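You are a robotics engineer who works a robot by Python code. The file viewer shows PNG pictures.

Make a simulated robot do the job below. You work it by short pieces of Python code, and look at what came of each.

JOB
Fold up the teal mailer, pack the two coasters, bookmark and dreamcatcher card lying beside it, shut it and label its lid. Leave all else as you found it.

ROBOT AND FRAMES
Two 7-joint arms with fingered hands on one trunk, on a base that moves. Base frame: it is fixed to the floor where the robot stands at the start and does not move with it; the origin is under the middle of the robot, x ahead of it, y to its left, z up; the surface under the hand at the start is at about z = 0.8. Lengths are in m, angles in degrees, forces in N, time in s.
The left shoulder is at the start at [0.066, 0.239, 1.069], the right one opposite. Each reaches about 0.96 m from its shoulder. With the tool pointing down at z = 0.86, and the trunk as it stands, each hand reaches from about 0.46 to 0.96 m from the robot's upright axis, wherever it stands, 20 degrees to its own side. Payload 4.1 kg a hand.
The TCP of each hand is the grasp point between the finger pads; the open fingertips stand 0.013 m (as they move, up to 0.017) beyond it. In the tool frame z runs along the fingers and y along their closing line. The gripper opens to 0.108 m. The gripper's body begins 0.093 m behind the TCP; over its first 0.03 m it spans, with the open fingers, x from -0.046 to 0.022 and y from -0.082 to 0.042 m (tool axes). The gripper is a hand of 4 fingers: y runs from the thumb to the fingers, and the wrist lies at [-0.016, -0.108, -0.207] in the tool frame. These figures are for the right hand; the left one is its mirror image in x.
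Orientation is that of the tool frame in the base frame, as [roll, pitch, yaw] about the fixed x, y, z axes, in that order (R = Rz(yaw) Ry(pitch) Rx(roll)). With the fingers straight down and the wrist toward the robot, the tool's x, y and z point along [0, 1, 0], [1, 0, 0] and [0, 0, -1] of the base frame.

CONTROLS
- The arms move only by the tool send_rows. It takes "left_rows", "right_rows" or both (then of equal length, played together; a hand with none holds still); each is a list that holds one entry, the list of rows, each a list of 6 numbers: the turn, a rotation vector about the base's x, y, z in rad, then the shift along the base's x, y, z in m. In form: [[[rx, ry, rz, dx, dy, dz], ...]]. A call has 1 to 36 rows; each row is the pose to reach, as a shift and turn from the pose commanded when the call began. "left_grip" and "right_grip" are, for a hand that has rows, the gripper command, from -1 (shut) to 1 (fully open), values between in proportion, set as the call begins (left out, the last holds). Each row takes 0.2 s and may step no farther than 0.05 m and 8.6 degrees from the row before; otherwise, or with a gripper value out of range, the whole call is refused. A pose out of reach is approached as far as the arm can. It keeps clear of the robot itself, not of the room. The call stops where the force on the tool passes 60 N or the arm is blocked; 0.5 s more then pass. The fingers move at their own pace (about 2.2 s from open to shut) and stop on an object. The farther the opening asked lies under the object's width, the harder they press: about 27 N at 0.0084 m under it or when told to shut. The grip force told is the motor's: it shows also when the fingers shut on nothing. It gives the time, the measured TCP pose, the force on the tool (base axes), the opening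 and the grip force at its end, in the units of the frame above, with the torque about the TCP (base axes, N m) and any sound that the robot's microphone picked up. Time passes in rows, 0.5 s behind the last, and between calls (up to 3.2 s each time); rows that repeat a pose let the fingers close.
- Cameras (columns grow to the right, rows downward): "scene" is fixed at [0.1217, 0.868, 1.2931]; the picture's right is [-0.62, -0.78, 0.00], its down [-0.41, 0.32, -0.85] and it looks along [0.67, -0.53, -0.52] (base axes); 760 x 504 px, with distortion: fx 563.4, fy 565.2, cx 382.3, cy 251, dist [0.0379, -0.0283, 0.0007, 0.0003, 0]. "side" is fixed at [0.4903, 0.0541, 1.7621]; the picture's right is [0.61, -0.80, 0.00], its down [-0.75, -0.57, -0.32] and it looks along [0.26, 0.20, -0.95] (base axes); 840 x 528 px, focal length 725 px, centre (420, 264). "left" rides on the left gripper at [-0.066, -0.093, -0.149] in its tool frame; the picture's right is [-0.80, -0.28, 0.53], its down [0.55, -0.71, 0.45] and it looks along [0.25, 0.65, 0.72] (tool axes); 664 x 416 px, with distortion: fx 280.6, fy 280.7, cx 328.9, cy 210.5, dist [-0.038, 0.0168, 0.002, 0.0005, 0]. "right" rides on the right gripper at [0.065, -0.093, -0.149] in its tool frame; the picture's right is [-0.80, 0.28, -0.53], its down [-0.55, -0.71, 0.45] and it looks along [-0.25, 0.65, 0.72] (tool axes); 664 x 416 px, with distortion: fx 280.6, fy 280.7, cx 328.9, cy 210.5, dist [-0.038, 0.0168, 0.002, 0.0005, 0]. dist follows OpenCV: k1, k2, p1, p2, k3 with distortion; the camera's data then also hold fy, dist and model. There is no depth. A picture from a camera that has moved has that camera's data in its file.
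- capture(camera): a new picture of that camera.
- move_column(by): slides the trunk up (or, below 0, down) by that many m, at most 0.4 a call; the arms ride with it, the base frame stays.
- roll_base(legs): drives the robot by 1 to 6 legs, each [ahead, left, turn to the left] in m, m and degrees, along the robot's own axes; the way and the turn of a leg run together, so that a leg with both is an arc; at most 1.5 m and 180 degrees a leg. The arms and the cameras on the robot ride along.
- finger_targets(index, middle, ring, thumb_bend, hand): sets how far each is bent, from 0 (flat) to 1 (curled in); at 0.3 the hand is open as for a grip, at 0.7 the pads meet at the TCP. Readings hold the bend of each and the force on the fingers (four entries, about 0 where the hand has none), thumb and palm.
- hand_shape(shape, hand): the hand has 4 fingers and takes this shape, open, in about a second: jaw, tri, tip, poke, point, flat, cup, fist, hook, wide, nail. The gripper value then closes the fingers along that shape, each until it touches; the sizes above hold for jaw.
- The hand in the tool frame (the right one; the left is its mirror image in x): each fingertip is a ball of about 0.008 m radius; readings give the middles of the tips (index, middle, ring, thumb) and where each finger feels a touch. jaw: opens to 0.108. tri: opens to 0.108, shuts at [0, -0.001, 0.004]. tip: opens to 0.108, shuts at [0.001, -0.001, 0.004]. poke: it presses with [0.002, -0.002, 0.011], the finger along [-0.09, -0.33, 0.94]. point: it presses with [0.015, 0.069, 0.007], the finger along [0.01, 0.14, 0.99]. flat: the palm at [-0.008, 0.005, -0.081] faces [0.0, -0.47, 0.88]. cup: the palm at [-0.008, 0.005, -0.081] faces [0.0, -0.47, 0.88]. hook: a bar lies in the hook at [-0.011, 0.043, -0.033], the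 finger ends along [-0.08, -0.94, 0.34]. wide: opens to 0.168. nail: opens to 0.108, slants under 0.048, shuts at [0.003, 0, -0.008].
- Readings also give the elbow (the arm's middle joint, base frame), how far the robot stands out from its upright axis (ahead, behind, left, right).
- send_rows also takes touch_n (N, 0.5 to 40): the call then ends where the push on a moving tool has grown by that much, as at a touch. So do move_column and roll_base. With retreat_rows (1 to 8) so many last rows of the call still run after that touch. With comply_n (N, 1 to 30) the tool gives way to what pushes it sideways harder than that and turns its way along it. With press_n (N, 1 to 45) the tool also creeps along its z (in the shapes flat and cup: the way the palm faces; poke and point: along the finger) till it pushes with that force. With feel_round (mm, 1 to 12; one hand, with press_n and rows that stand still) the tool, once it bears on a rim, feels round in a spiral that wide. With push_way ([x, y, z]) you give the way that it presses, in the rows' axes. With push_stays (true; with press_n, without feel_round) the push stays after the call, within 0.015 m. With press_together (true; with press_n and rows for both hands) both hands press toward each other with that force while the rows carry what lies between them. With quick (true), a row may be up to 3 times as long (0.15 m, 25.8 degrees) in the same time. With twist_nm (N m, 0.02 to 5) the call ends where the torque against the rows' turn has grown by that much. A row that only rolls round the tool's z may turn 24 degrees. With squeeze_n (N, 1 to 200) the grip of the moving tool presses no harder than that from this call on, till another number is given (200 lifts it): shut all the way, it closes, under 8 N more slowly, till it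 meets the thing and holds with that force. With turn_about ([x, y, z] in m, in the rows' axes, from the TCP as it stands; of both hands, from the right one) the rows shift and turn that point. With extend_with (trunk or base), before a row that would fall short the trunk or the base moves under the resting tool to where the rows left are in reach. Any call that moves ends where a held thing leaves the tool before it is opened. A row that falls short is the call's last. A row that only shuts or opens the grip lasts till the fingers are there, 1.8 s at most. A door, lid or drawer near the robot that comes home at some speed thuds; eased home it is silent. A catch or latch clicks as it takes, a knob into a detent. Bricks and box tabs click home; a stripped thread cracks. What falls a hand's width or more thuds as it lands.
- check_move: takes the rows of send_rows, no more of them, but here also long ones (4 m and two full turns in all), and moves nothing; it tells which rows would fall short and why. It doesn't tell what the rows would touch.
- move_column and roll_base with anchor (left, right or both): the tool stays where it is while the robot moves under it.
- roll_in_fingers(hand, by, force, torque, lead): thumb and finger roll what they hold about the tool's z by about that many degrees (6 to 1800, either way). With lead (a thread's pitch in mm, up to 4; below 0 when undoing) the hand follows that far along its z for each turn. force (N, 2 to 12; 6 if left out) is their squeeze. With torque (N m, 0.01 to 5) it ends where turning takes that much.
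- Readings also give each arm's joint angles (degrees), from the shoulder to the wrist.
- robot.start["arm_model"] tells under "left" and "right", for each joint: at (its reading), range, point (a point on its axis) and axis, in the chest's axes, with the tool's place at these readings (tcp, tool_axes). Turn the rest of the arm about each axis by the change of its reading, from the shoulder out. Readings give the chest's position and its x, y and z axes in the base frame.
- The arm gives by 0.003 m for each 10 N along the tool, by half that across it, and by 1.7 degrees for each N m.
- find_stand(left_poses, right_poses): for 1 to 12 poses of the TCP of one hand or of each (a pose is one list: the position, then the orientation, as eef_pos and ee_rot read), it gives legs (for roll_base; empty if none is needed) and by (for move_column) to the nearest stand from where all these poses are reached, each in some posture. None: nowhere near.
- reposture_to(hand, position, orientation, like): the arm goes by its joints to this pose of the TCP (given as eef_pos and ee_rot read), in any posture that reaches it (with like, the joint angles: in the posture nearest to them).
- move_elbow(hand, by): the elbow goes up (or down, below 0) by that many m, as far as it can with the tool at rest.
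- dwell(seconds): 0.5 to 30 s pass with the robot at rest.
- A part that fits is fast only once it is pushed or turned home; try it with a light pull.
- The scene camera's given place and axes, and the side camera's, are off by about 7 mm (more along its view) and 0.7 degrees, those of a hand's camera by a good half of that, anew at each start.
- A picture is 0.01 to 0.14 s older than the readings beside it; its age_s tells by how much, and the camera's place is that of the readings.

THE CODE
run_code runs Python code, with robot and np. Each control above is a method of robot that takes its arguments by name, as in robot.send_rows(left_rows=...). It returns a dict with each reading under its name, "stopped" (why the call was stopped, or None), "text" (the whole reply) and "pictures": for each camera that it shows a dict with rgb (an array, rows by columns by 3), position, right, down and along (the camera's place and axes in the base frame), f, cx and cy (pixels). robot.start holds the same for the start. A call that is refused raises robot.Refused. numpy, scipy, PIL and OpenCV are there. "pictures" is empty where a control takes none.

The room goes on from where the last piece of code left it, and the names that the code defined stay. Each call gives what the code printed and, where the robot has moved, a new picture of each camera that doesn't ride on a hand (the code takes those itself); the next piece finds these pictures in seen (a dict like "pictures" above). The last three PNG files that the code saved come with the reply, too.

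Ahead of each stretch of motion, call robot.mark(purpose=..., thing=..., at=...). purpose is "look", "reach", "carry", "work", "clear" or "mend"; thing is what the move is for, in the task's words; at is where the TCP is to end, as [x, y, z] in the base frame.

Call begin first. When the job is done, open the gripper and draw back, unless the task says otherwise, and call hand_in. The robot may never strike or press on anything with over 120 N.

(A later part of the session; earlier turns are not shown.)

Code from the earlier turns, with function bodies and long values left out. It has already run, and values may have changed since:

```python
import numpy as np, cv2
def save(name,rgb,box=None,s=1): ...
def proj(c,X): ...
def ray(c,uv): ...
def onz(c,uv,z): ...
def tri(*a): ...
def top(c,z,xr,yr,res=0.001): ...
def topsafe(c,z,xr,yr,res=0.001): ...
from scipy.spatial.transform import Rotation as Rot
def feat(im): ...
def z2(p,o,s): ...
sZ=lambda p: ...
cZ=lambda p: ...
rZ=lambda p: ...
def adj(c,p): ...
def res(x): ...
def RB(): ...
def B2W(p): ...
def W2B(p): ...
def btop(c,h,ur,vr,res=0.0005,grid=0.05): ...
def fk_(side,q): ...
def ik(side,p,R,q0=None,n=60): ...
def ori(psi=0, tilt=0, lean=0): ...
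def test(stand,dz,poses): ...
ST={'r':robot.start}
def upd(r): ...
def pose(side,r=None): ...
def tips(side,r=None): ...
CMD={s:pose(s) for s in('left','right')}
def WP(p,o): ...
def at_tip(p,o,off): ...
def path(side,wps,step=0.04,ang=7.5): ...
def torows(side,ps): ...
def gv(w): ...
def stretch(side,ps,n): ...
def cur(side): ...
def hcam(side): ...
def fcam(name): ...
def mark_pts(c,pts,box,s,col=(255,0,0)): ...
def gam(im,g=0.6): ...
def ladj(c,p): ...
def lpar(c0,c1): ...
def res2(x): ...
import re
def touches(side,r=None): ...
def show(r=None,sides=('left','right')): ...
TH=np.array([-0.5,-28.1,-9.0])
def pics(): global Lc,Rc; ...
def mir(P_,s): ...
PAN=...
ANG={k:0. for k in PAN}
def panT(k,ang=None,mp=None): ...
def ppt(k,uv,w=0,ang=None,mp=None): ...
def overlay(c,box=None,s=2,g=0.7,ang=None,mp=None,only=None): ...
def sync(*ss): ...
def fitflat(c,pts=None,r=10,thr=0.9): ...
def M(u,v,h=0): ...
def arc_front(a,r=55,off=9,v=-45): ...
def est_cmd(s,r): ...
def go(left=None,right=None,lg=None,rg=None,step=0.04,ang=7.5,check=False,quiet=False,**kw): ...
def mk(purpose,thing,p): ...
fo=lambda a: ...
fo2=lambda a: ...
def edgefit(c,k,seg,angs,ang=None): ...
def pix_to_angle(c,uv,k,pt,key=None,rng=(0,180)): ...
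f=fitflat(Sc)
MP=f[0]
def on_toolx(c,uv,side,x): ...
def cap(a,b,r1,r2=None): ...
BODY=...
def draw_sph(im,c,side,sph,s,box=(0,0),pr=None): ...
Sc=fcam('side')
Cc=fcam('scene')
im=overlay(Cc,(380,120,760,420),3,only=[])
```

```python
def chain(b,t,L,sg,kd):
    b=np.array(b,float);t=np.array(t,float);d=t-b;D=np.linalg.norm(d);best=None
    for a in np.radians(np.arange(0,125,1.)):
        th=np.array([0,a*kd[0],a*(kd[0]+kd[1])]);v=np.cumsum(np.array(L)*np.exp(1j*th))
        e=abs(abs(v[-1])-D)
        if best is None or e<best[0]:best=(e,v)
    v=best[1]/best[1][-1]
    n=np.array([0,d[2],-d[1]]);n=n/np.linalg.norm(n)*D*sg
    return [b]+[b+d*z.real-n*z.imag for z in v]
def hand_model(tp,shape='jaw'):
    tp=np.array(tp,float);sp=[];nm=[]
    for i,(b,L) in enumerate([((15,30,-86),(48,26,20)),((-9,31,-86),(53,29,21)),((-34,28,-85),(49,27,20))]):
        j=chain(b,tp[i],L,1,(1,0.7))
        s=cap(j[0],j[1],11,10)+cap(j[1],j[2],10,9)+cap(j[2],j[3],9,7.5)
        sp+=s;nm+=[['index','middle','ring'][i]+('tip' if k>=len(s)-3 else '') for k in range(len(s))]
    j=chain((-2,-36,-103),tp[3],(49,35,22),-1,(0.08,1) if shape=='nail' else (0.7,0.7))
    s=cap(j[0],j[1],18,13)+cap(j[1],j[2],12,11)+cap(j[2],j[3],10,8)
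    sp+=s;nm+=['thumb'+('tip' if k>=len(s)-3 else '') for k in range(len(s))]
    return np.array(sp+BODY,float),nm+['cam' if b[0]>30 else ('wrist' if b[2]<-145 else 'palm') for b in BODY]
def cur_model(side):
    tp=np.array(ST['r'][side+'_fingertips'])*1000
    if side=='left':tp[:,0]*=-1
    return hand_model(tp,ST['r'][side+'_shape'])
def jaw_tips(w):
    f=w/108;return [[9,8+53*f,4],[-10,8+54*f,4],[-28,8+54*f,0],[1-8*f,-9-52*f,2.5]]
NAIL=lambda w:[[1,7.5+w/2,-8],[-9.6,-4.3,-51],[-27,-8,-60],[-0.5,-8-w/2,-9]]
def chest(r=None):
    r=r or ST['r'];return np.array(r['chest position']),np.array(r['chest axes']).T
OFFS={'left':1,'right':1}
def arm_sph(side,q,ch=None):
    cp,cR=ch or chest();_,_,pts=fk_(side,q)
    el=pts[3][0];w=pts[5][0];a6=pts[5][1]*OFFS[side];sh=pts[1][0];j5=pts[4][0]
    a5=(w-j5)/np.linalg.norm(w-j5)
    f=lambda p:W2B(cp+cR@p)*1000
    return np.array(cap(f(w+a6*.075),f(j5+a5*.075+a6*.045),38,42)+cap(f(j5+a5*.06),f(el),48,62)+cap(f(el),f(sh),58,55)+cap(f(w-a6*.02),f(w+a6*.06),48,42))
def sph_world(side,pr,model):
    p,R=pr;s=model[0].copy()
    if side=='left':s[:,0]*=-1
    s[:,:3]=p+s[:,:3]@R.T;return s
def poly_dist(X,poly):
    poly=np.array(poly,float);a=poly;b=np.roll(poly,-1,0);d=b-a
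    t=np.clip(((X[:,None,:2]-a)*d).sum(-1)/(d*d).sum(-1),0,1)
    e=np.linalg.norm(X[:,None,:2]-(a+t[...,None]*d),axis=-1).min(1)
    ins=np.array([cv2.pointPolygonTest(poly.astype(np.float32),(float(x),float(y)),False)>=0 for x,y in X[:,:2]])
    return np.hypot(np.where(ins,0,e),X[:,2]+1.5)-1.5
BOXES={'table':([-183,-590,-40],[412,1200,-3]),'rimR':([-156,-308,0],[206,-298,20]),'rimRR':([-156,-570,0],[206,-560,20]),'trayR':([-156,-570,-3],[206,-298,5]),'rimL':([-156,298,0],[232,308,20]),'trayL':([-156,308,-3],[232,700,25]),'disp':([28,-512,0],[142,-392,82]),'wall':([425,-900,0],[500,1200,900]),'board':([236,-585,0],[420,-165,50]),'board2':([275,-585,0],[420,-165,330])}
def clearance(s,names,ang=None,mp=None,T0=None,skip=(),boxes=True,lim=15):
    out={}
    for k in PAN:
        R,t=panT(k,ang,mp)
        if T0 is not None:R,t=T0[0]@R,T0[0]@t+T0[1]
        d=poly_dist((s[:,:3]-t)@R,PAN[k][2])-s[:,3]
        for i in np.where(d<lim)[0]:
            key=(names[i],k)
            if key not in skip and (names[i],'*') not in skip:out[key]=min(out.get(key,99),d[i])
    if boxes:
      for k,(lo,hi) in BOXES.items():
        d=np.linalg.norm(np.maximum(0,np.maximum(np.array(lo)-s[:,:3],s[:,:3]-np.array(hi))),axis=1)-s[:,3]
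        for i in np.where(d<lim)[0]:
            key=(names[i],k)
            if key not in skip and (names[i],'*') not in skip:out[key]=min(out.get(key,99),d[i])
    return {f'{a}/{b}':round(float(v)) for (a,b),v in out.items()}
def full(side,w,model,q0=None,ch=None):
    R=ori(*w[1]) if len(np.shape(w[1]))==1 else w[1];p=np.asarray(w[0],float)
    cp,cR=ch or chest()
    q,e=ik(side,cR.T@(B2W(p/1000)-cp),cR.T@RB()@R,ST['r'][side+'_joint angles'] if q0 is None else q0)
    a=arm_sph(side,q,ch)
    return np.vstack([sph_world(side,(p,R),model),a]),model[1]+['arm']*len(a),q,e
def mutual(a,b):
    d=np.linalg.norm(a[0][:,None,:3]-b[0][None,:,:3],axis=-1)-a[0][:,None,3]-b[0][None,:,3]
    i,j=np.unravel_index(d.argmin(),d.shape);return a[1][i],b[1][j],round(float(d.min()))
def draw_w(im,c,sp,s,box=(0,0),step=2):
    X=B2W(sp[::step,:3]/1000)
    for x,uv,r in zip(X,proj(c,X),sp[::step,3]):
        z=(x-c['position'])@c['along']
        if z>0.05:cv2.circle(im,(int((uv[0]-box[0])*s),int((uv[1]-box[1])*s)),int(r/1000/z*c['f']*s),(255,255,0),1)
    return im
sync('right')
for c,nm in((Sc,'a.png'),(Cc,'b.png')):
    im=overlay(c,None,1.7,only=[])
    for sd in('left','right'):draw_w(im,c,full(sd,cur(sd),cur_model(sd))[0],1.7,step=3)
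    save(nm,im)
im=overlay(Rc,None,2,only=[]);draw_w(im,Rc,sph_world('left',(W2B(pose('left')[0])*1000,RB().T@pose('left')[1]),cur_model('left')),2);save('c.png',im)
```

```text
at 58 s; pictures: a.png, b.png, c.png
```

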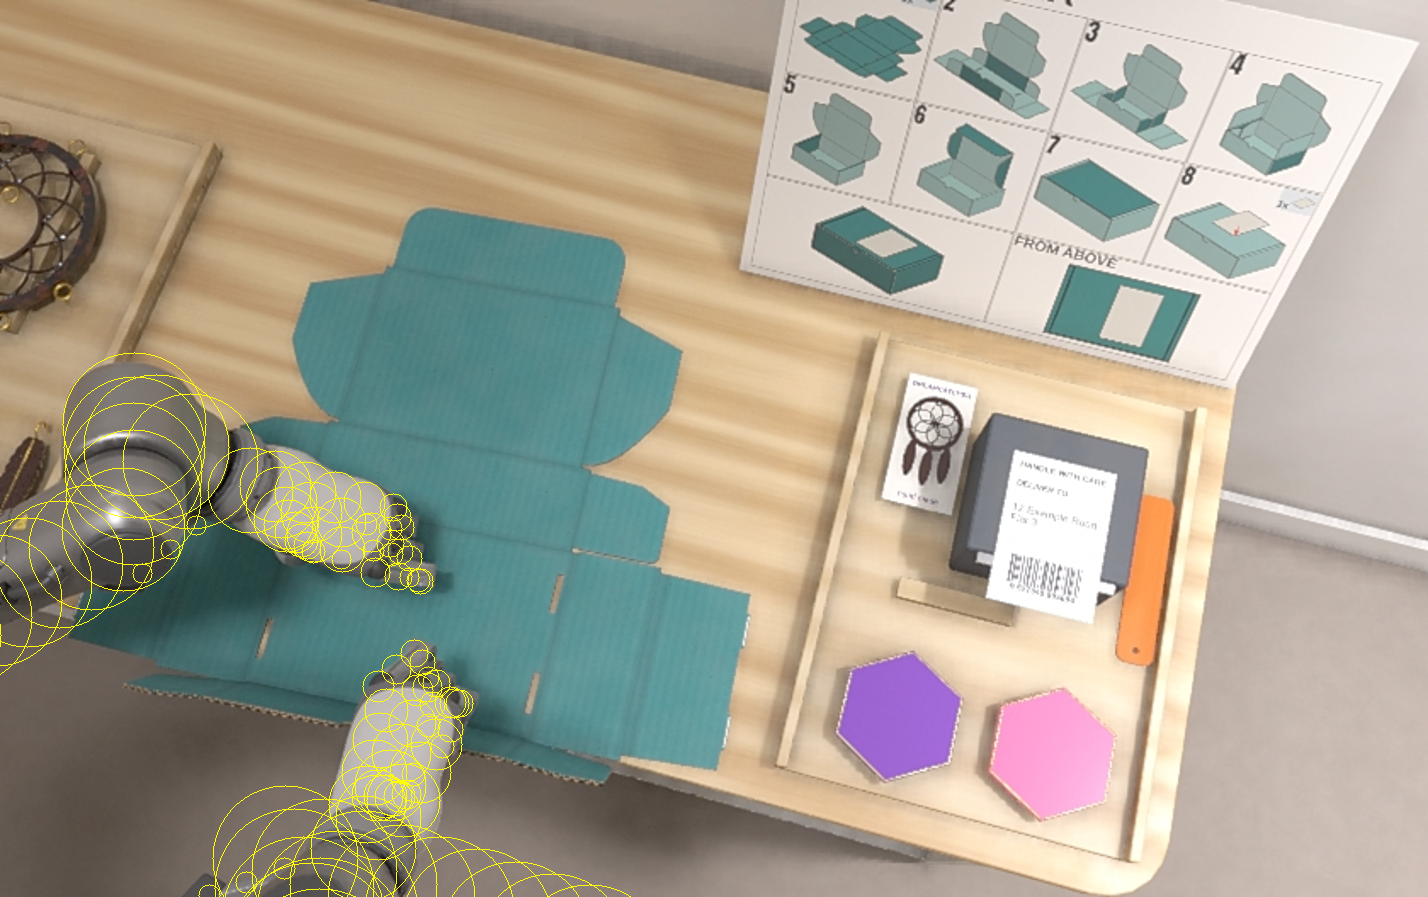

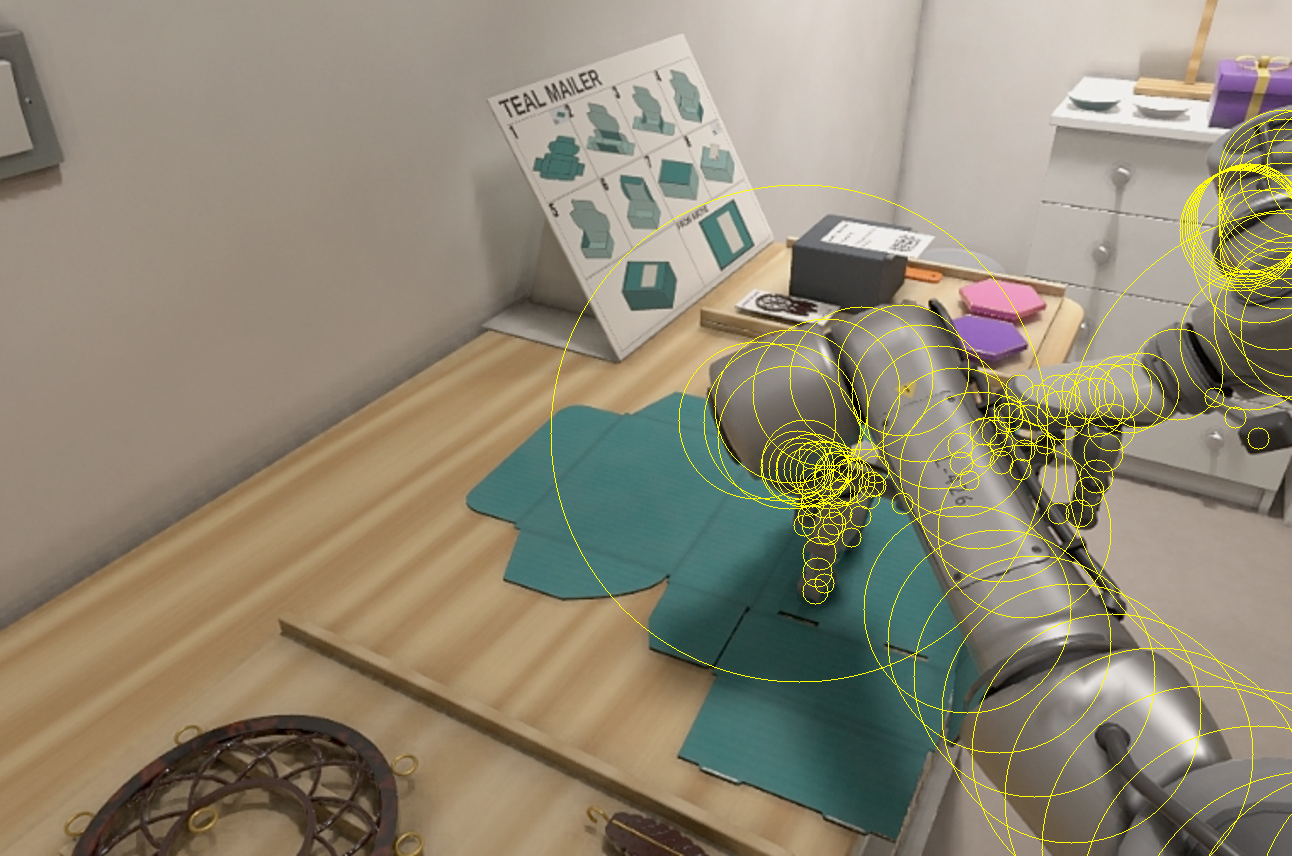

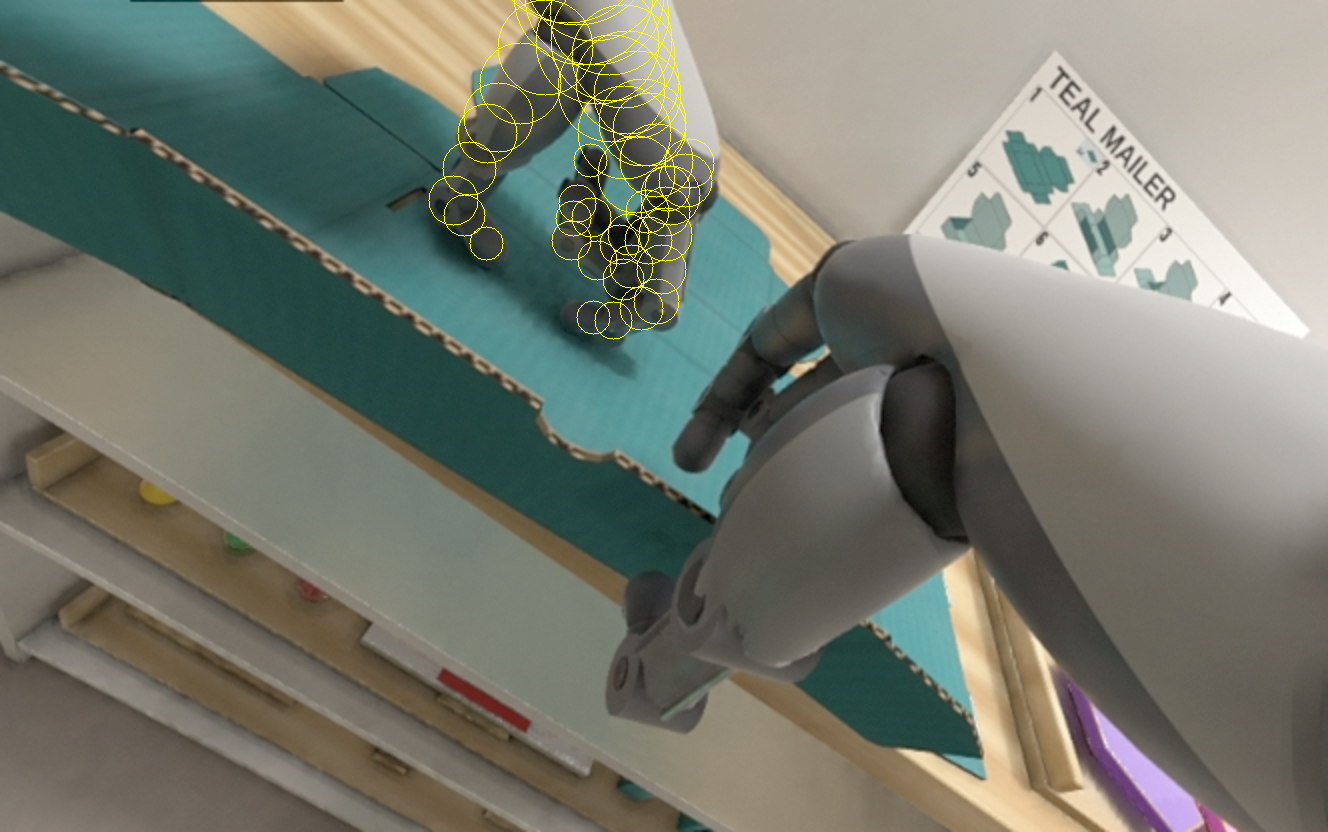

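```python
OFFS['right']=-1
def rot_about(pt,ax,deg):
    R=Rot.from_rotvec(np.array(ax)/np.linalg.norm(ax)*np.radians(deg)).as_matrix();return R,pt-R@pt
def MR(): return Rot.from_euler('z',MP[2],degrees=True).as_matrix()
def oM(*o): return MR()@ori(*o)
def rev(phi): return rot_about(M(74,0,-1.5),MR()@[0,1,0],phi)
g0=(ppt('front',(-74-47,-40),-1.5)[0],oM(0,16.5,0))
mJ=hand_model(jaw_tips(3));mN=hand_model(NAIL(40),'nail')
for hold in [(-90,2.5,0),(-110,2.5,0),(-90,2.5,-15),(-90,2.5,-25),(-110,2.5,-15)]:
  for vh in (55,):
    Lf=full('left',(M(103,vh,0),oM(*hold)),mN)
    print(hold,vh,Lf[2].round(),round(Lf[3],4))
    qr=None
    for phi in (30,45,55,62):
        T=rev(phi);an=dict(ANG);an['back']=phi
        Rf=full('right',(T[0]@g0[0]+T[1],T[0]@g0[1]),mJ,qr);qr=Rf[2]
        print('   ',phi,clearance(Lf[0],Lf[1],an,T0=T,skip=[('indextip','*'),('thumbtip','*'),('thumb','back'),('index','back'),('thumb','table'),('index','table')],lim=12),mutual(Lf,Rf),Rf[2].round(),round(Rf[3],4))
```

```text
(-90, 2.5, 0) 55 [ 54.  34. -43.  74.  88. -70. -50.] 0.0001
    30 {'thumb/beL': 8} ('index', 'middle', 107) [ 72.  34. -69. 116.  56. -94.  87.] 0.0002
    45 {'thumb/beL': 8} ('index', 'index', 91) [ 78.  30. -64.  97.  75. -95.  75.] 0.0001
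    55 {'cam/feL': -7, 'thumb/beL': 9} ('index', 'index', 82) [ 82.  25. -63.  80.  84. -98.  64.] 0.0001
    62 {'cam/feL': -17, 'thumb/beL': 9} ('index', 'index', 77) [  85.   19.  -63.   63.   89. -102.   55.] 0.0001
(-110, 2.5, 0) 55 [ 61.  29. -44.  59.  97. -83. -74.] 0.0001
    30 {'thumb/beL': 9} ('index', 'index', 105) [ 72.  34. -69. 116.  56. -94.  87.] 0.0002
    45 {'thumb/beL': 10} ('index', 'index', 90) [ 78.  30. -64.  97.  75. -95.  75.] 0.0001
    55 {'thumb/beL': 10} ('index', 'index', 83) [ 82.  25. -63.  80.  84. -98.  64.] 0.0001
    62 {'index/base': 11, 'thumb/beL': 10} ('arm', 'cam', 77) [  85.   19.  -63.   63.   89. -102.   55.] 0.0001
(-90, 2.5, -15) 55 [ 62.  27. -43.  50.  98. -83. -56.] 0.0003
    30 {'thumb/beL': 7} ('index', 'middle', 123) [ 72.  34. -69. 116.  56. -94.  87.] 0.0002
    45 {'thumb/beL': 8} ('index', 'index', 103) [ 78.  30. -64.  97.  75. -95.  75.] 0.0001
    55 {'thumb/beL': 8} ('index', 'index', 90) [ 82.  25. -63.  80.  84. -98.  64.] 0.0001
    62 {'cam/feL': 8, 'thumb/beL': 8} ('index', 'index', 83) [  85.   19.  -63.   63.   89. -102.   55.] 0.0001
(-90, 2.5, -25) 55 [ 71.  16. -33.  21.  92. -94. -66.] 0.0085
    30 {'ring/back': 12, 'ring/lid': 12, 'thumb/beL': 6} ('arm', 'cam', 90) [ 72.  34. -69. 116.  56. -94.  87.] 0.0002
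    45 {'ring/back': 12, 'ring/lid': 12, 'thumb/beL': 6} ('arm', 'cam', 95) [ 78.  30. -64.  97.  75. -95.  75.] 0.0001
    55 {'thumb/beL': 7} ('arm', 'cam', 90) [ 82.  25. -63.  80.  84. -98.  64.] 0.0001
    62 {'thumb/beL': 7} ('arm', 'cam', 89) [  85.   19.  -63.   63.   89. -102.   55.] 0.0001
(-110, 2.5, -15) 55 [ 73.  14. -38.  21.  91. -97. -84.] 0.0096
    30 {'thumb/beL': 10} ('arm', 'cam', 71) [ 72.  34. -69. 116.  56. -94.  87.] 0.0002
    45 {'thumb/beL': 10} ('arm', 'cam', 70) [ 78.  30. -64.  97.  75. -95.  75.] 0.0001
    55 {'thumb/beL': 10} ('arm', 'cam', 64) [ 82.  25. -63.  80.  84. -98.  64.] 0.0001
    62 {'thumb/beL': 10} ('arm', 'cam', 62) [  85.   19.  -63.   63.   89. -102.   55.] 0.0001
at 58 s; pictures: none, as the robot has not moved
```

```python
CMD['left']=est_cmd('left',ST['r'])
p,R=cur('left');pr,Rr=cur('right')
hl=oM(-105,1.5,-4)
mk('reach','teal mailer (back wall and front wall)',g0[0])
go(left=[(p+[0,0,16],R),(M(104,55,14),hl),(M(104,55,3),hl)],right=[(pr+[-3,0,30],Rr),(g0[0]-48*g0[1][:,2],g0[1])])
upd(robot.hand_shape(shape='jaw',hand='right'))
p,R=cur('left')
go(left=[(p+[0,0,-6],R)]*3,press_n=20,push_way=[0,0,-1],push_stays=True)
go(right=[(*g0,12)],rg=36)
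pics();Sc=fcam('side');print(fitflat(Sc))
save('b.png',overlay(Rc));save('c.png',overlay(Lc))
```

```text
t 58.5 stopped: stopped in row 3 (left hand): the held thing left the tool; the commanded pose is now the measured one
  left tcp [-75.5  45.6   8.7] ori [-91.2   1.6  -1. ] F [-0.5  0.1 -0.4] w 0.04 gf 0.1 nail ff [0.1, 0.0, 0.1, 0.1, 0.0, 0.1]
     tips [[-77, 18, 18], [-65, 51, 59], [-48, 54, 68], [-74, 74, 17]] touch None q [51, 37, -44, 89, 88, -72, -43]
  right tcp [-200.6  -46.7   61.9] ori [ 5.   9.8 -0.3] F [-0.2  0.2 -0.1] w 0.0412 gf 0.1 nail ff [0.0, 0.0, 0.0, 0.0, 0.0, 0.1]
     tips [[-174, -44, 75], [-213, -57, 112], [-216, -75, 120], [-230, -50, 66]] touch None q [61, 34, -85, 129, 15, -97, 99]
t 60.6 stopped: None
  left tcp [-74.7  44.5   0.1] ori [-91.1   1.6  -1. ] F [-1.3  1.7 19.6] w 0.0419 gf 0.0 nail ff [7.3, 0.0, 0.0, 0.0, 14.7, 0.0]
     tips [[-76, 16, 9], [-64, 50, 51], [-47, 53, 59], [-73, 73, 9]] touch [[-80.3, 18.3, 1.5], None, None, [-78.7, 68.0, 0.2]] q [50, 36, -44, 87, 87, -72, -44]
t 61.5 stopped: None
  right tcp [-203.2  -46.9   42.4] ori [ 3.9 16.7  0.1] F [ 0.2  0.8 -0.3] w 0.0723 gf 0.1 jaw ff [0.0, 0.0, 0.1, 0.1, 0.0, 0.0]
     tips [[-167, -36, 49], [-163, -55, 50], [-162, -72, 55], [-247, -55, 26]] touch None q [58, 33, -90, 127, 2, -98, 102]
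(array([-1.18643998e+02, -4.36905944e-02,  3.81420171e+00]), 15, np.float64(1.5583077655179522))
at 62 s; pictures: scene, side, b.png, c.png
```

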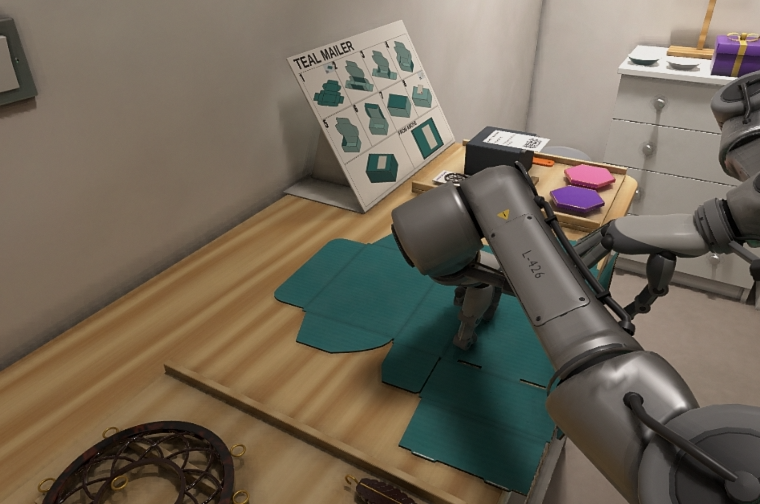

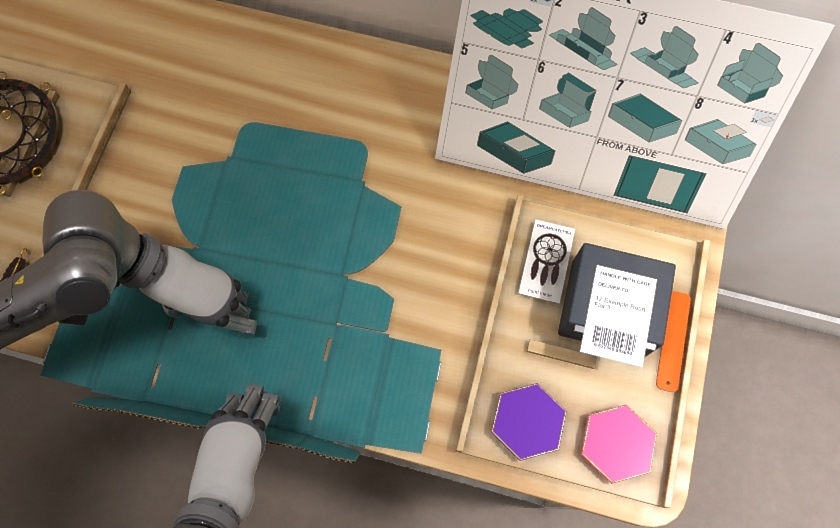

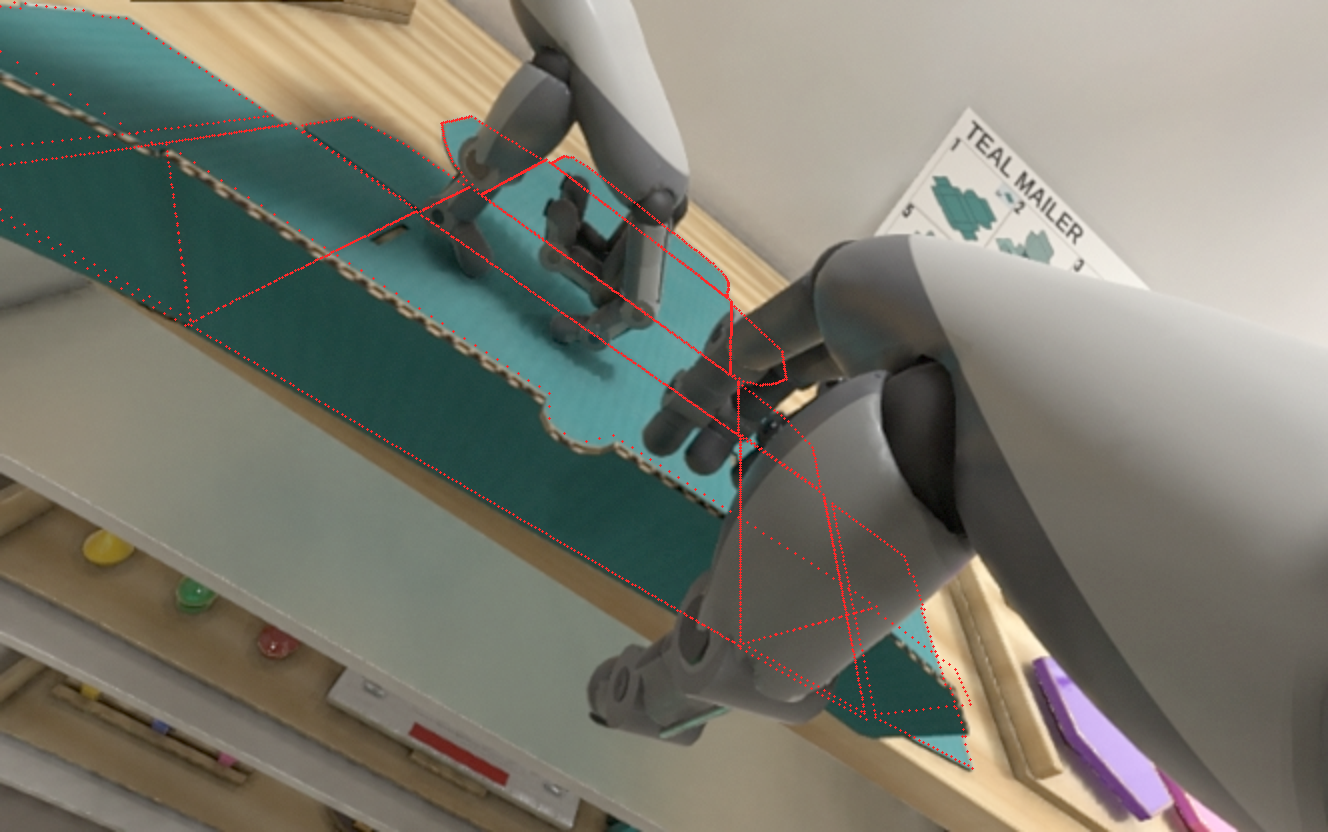

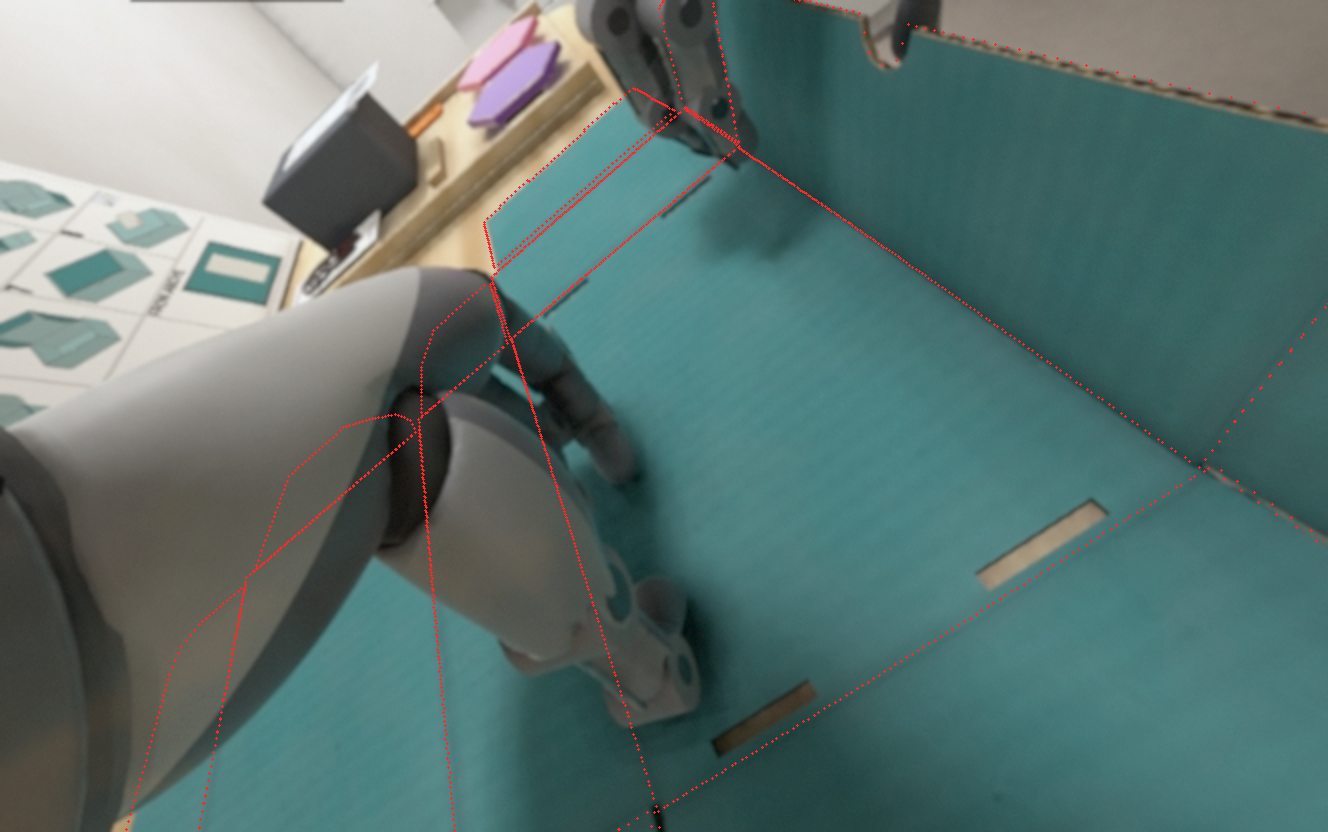

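```python
class Halt(Exception):pass
def go(left=None,right=None,lg=None,rg=None,step=0.04,ang=7.5,check=False,quiet=False,held=False,**kw):
    ps={s:path(s,w,step,ang) for s,w in(('left',left),('right',right)) if w}
    n=max(len(p) for p in ps.values())
    ps={s:stretch(s,p,n) for s,p in ps.items()}
    if check:
        a={s+'_rows':[torows(s,p if n<=36 else stretch(s,p,36))] for s,p in ps.items()}
        r=robot.check_move(**a);print(n,'rows:',' | '.join(l for l in r['text'].split('\n') if 'fingertips' not in l));return r
    i=0;first=True
    while i<n:
        a={s+'_rows':[torows(s,p[i:i+36])] for s,p in ps.items()}
        if first:
            if lg is not None:a['left_grip']=gv(lg)
            if rg is not None:a['right_grip']=gv(rg)
        first=False
        r=upd(robot.send_rows(**a,**kw))
        for s,p in ps.items():
            tp=p[i:i+36][-1];m=est_cmd(s,r)
            if r['stopped'] and 'now the measured' in r['stopped']: CMD[s]=pose(s,r)
            elif r['stopped'] or 'press_n' in kw or 'comply_n' in kw or np.linalg.norm(m[0]-tp[0])>0.002 or Rot.from_matrix(m[1]@tp[1].T).magnitude()>0.012: CMD[s]=m
            else: CMD[s]=tp
        if r['stopped']:
            if 'held thing left' in r['stopped'] and not held:
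                print('(resumed after false held-thing stop)')
                k=int(re.search(r'row (\d+)',r['stopped']).group(1));i+=max(k-1,0)
                rest={}
                for s,p in ps.items():
                    p0,R0_=CMD[s];p1,R1=p[i]
                    rest[s]=[((p0+p1)/2,Rot.from_rotvec(.5*Rot.from_matrix(R1@R0_.T).as_rotvec()).as_matrix()@R0_)]+p[i:]
                ps=rest;n=len(next(iter(ps.values())));i=0;continue
            if not('touch_n' in kw and 'as much as was asked' in r['stopped']):
                show(r);raise Halt(r['stopped'])
            break
        i+=36
    if not quiet: show(r,tuple(ps))
    return r
CMD['left']=est_cmd('left',ST['r'])
p,R=cur('left')
mk('reach','teal mailer (hold the back wall)',M(104,55,0))
go(left=[(p+[0,0,16],R),(M(104,55,14),hl),(M(104,55,3),hl)],quiet=True)
p,R=cur('left')
go(left=[(p+[0,0,-6],R)]*3,press_n=20,push_way=[0,0,-1],push_stays=True)
mk('work','teal mailer (fold the back wall)',g0[0])
go(right=[g0],rg=0,squeeze_n=14)
pics();Sc=fcam('side');print(fitflat(Sc))
save('b.png',overlay(Rc));save('c.png',overlay(Lc))
```

```text
t 64.3 stopped: None
  left tcp [-19.4  62.1  -1.8] ori [-101.     1.3   -4.2] F [-1.6  2.2 20.9] w 0.0404 gf 0.0 nail ff [9.0, 0.0, 0.0, 0.0, 13.7, 0.0]
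     tips [[-25, 36, 7], [-5, 65, 48], [12, 65, 56], [-12, 89, 8]] touch [[-29.1, 38.4, -0.6], None, None, [-19.2, 85.8, -1.5]] q [61, 28, -44, 58, 96, -83, -67]
t 65.1 stopped: None
  right tcp [-205.4  -45.2   44.9] ori [ 4.  16.3  0.2] F [-0.5 -0.4  0.2] w 0.02 gf 0.0 jaw ff [0.0, 0.0, 0.0, 0.0, 0.0, 0.1]
     tips [[-191, -36, 44], [-188, -54, 45], [-187, -72, 49], [-223, -47, 37]] touch None q [59, 32, -90, 128, 4, -98, 103]
(array([-118.72542804,   -0.20120796,    3.8276077 ]), 19, np.float64(1.5394033061623418))
at 65 s; pictures: scene, side, b.png, c.png
```

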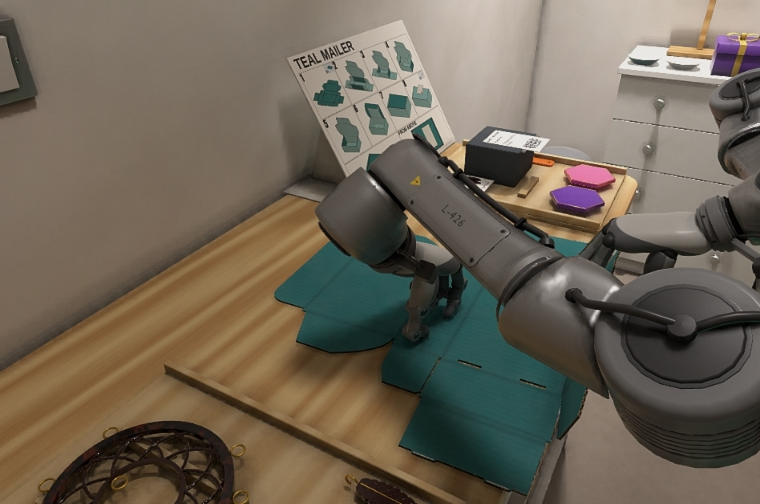

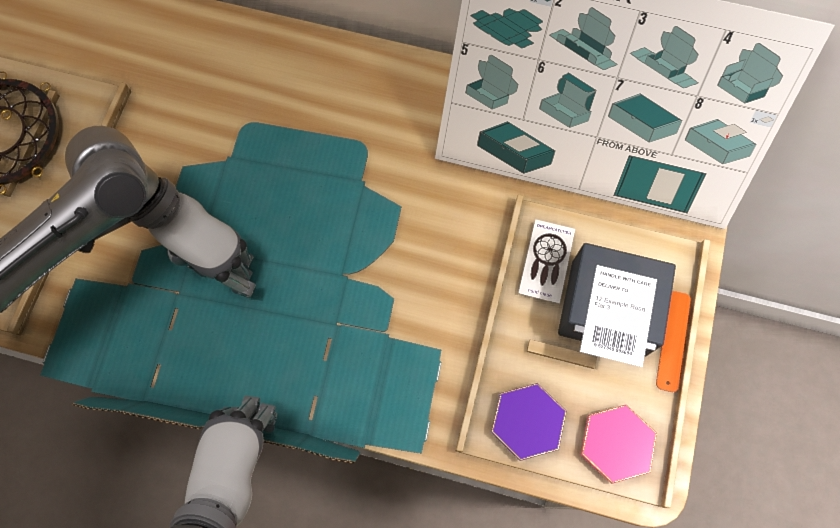

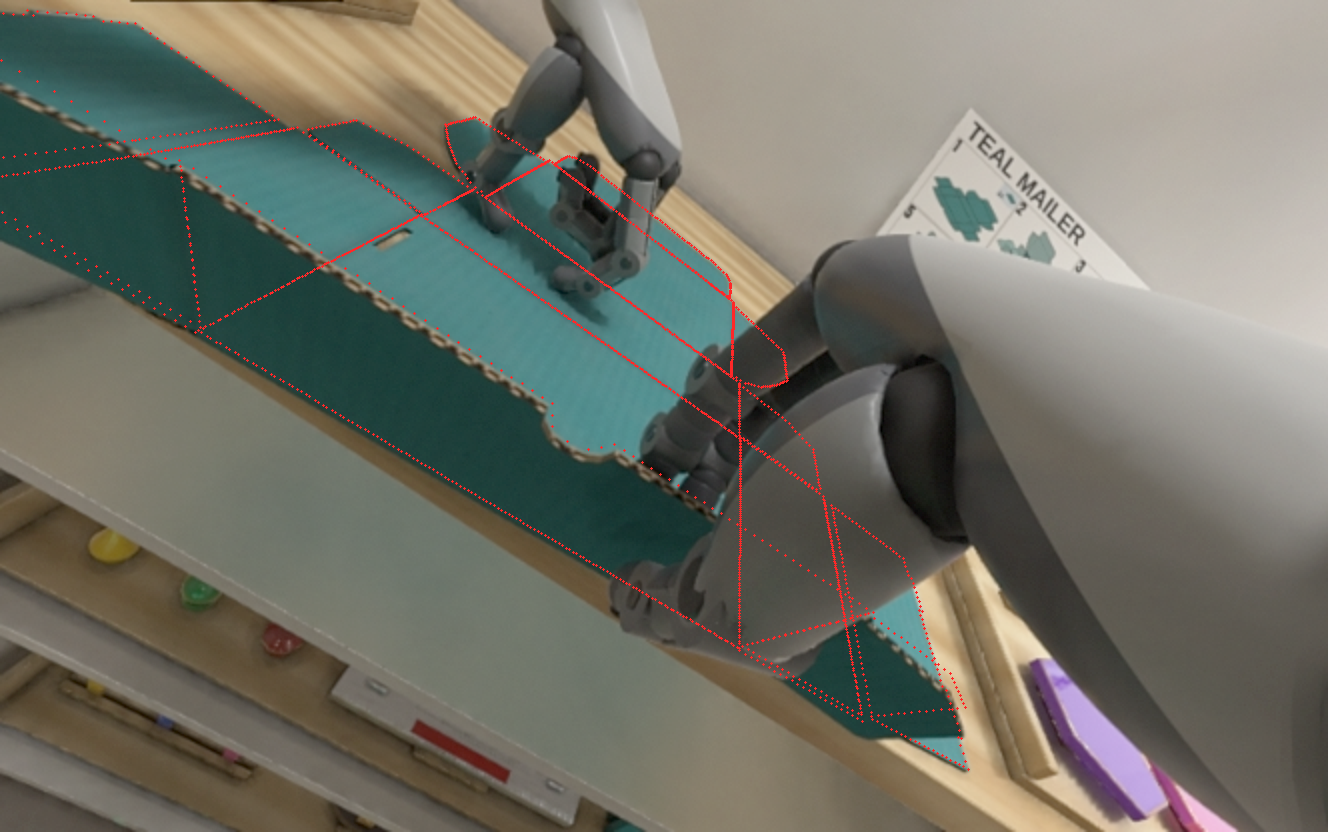

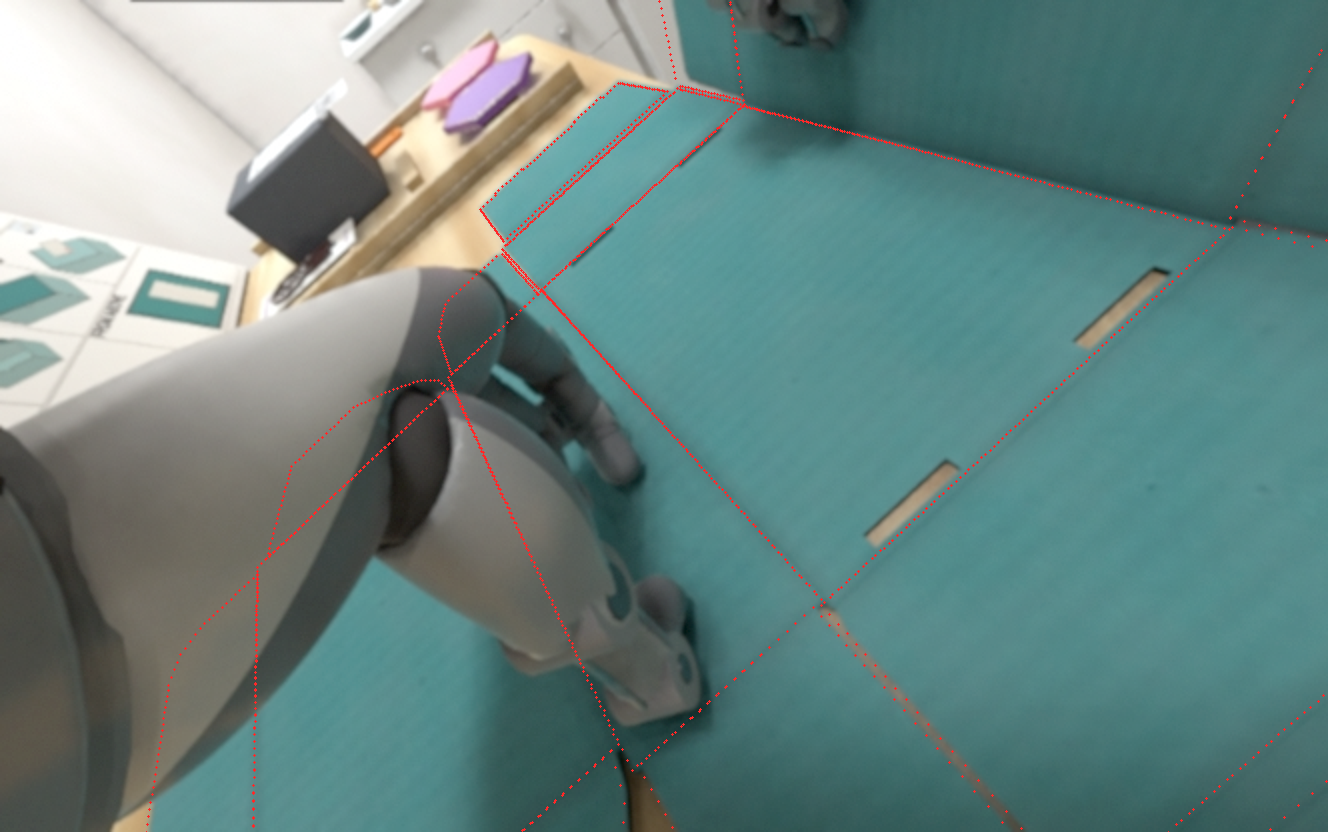

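```python
gp,gR=cur('right')
def revpose(phi):
    T=rev(phi);return (T[0]@gp+T[1],T[0]@gR)
mk('work','teal mailer (fold the back wall)',revpose(60)[0])
go(right=[revpose(0)]+[revpose(a) for a in (3,8,14,21,28,35)],held=True)
show(sides=('left',))
pics();save('b.png',Rc['rgb'],None,2);save('c.png',Lc['rgb'],None,2)
```

```text
t 67.4 stopped: None
  right tcp [-151.   -41.2  129.5] ori [  4.  -19.2   0.3] F [ 0.  -0.7 -2.9] w 0.0002 gf 14.0 jaw ff [7.1, 2.2, 2.9, 0.1, 11.4, 0.0]
     tips [[-150, -33, 124], [-147, -51, 125], [-147, -69, 128], [-162, -41, 130]] touch [[-155.2, -34.1, 126.3], [-153.9, -50.8, 127.4], [-152.2, -68.1, 129.5], [-156.3, -41.2, 130.1]] q [72, 32, -64, 111, 62, -96, 83]
t 67.4 stopped: None
  left tcp [-19.4  63.1   1.2] ori [-101.     1.1   -4.2] F [-2.4  1.1 19.7] w 0.0393 gf 0.1 nail ff [4.5, 0.0, 0.0, 0.0, 15.7, 0.1]
     tips [[-25, 36, 8], [-6, 66, 51], [12, 66, 59], [-13, 90, 10]] touch [[-28.6, 38.2, 0.8], None, None, [-18.4, 87.9, -0.5]] q [61, 28, -44, 59, 95, -83, -67]
at 67 s; pictures: scene, side, b.png, c.png
```

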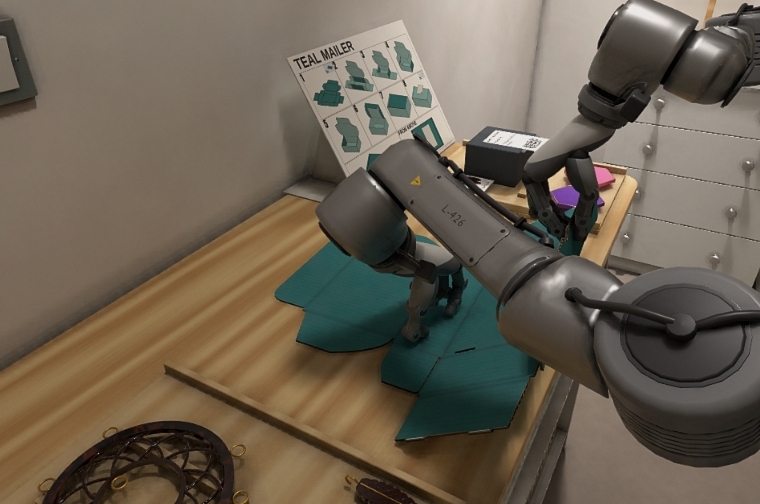

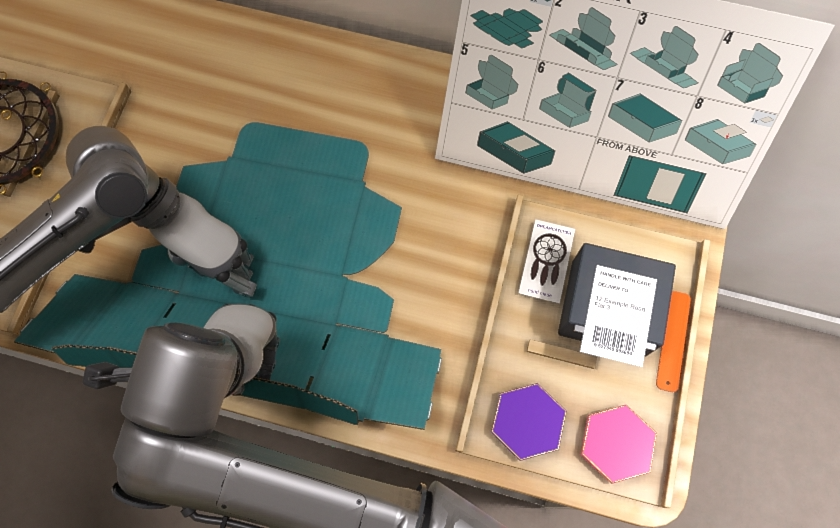

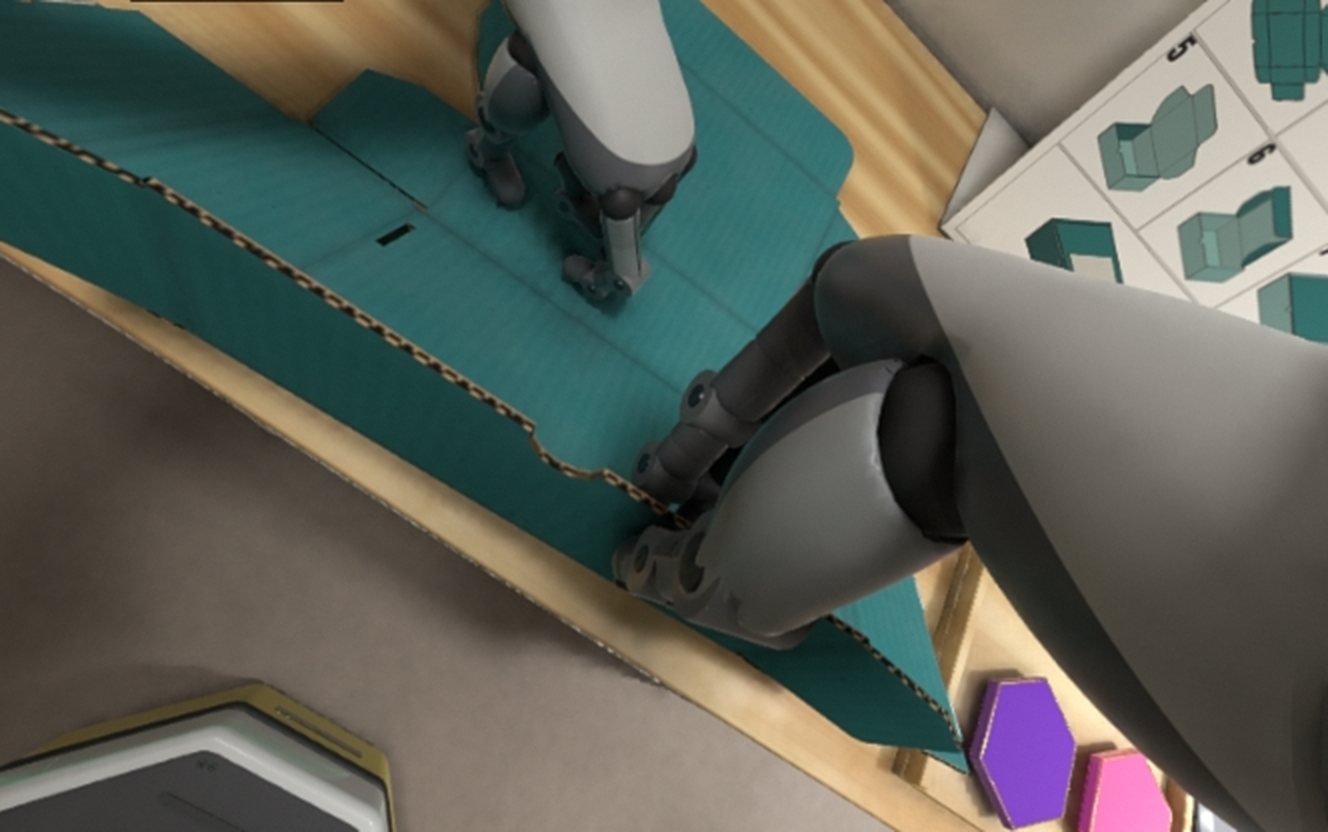

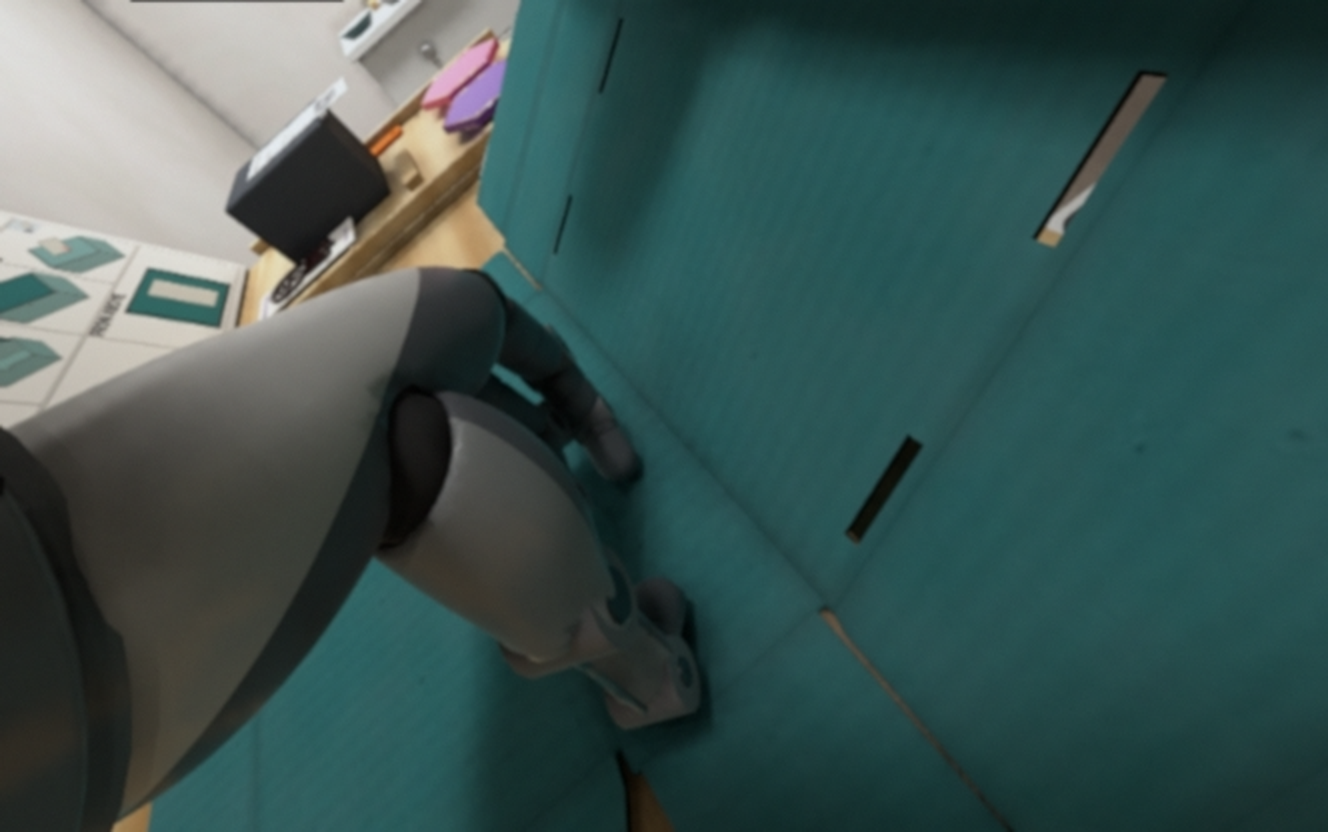

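```python
Lf=full('left',(W2B(pose('left')[0])*1000,RB().T@pose('left')[1]),cur_model('left'))
ok=None;qr=None
for phi in (45,52,58,62,66):
    T=rev(phi);an=dict(ANG);an['back']=phi
    Rf=full('right',revpose(phi),mJ,qr);qr=Rf[2]
    cl=clearance(Lf[0],Lf[1],an,T0=T,skip=[('indextip','*'),('thumbtip','*'),('thumb','back'),('thumb','beL'),('index','back'),('thumb','table'),('index','table')],lim=20)
    print(phi,cl,mutual(Lf,Rf),round(Rf[3],4))
    if min(list(cl.values())+[99])>6 and phi<=62:ok=phi
go(right=[revpose(a) for a in np.linspace(41,ok,4)],held=True)
show(sides=('left',));print(ok)
pics();save('b.png',Rc['rgb'],None,2)
```

```text
45 {'index/base': 18} ('index', 'index', 91) 0.0
52 {'index/base': 17} ('index', 'index', 85) 0.0
58 {'index/base': 16, 'cam/feL': 19} ('index', 'index', 80) 0.0
62 {'index/base': 15, 'cam/feL': 9} ('arm', 'cam', 75) 0.0001
66 {'index/base': 14, 'cam/feL': -2} ('arm', 'cam', 68) 0.0003
t 69.4 stopped: None
  right tcp [-75.9 -37.1 162.5] ori [  3.7 -45.1  -0.6] F [-0.9  2.4 -0.5] w 0.0002 gf 13.7 jaw ff [6.3, 2.1, 2.7, 0.0, 11.9, 0.0]
     tips [[-77, -29, 157], [-74, -47, 157], [-72, -64, 161], [-86, -36, 168]] touch [[-81.3, -29.0, 160.8], [-79.7, -46.8, 161.2], [-74.9, -63.8, 164.2], [-81.3, -36.6, 163.8]] q [83, 19, -60, 65, 86, -104, 56]
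t 69.4 stopped: None
  left tcp [-18.2  62.9  -0.1] ori [-101.     1.1   -4.2] F [-1.1  0.2 18. ] w 0.0406 gf 0.0 nail ff [3.1, 0.0, 0.1, 0.0, 15.8, 0.0]
     tips [[-24, 36, 9], [-4, 66, 50], [13, 66, 57], [-12, 90, 8]] touch [[-26.3, 38.2, -0.5], None, None, [-18.2, 87.5, 0.4]] q [61, 28, -44, 59, 95, -83, -67]
62
at 69 s; pictures: scene, side, b.png
```

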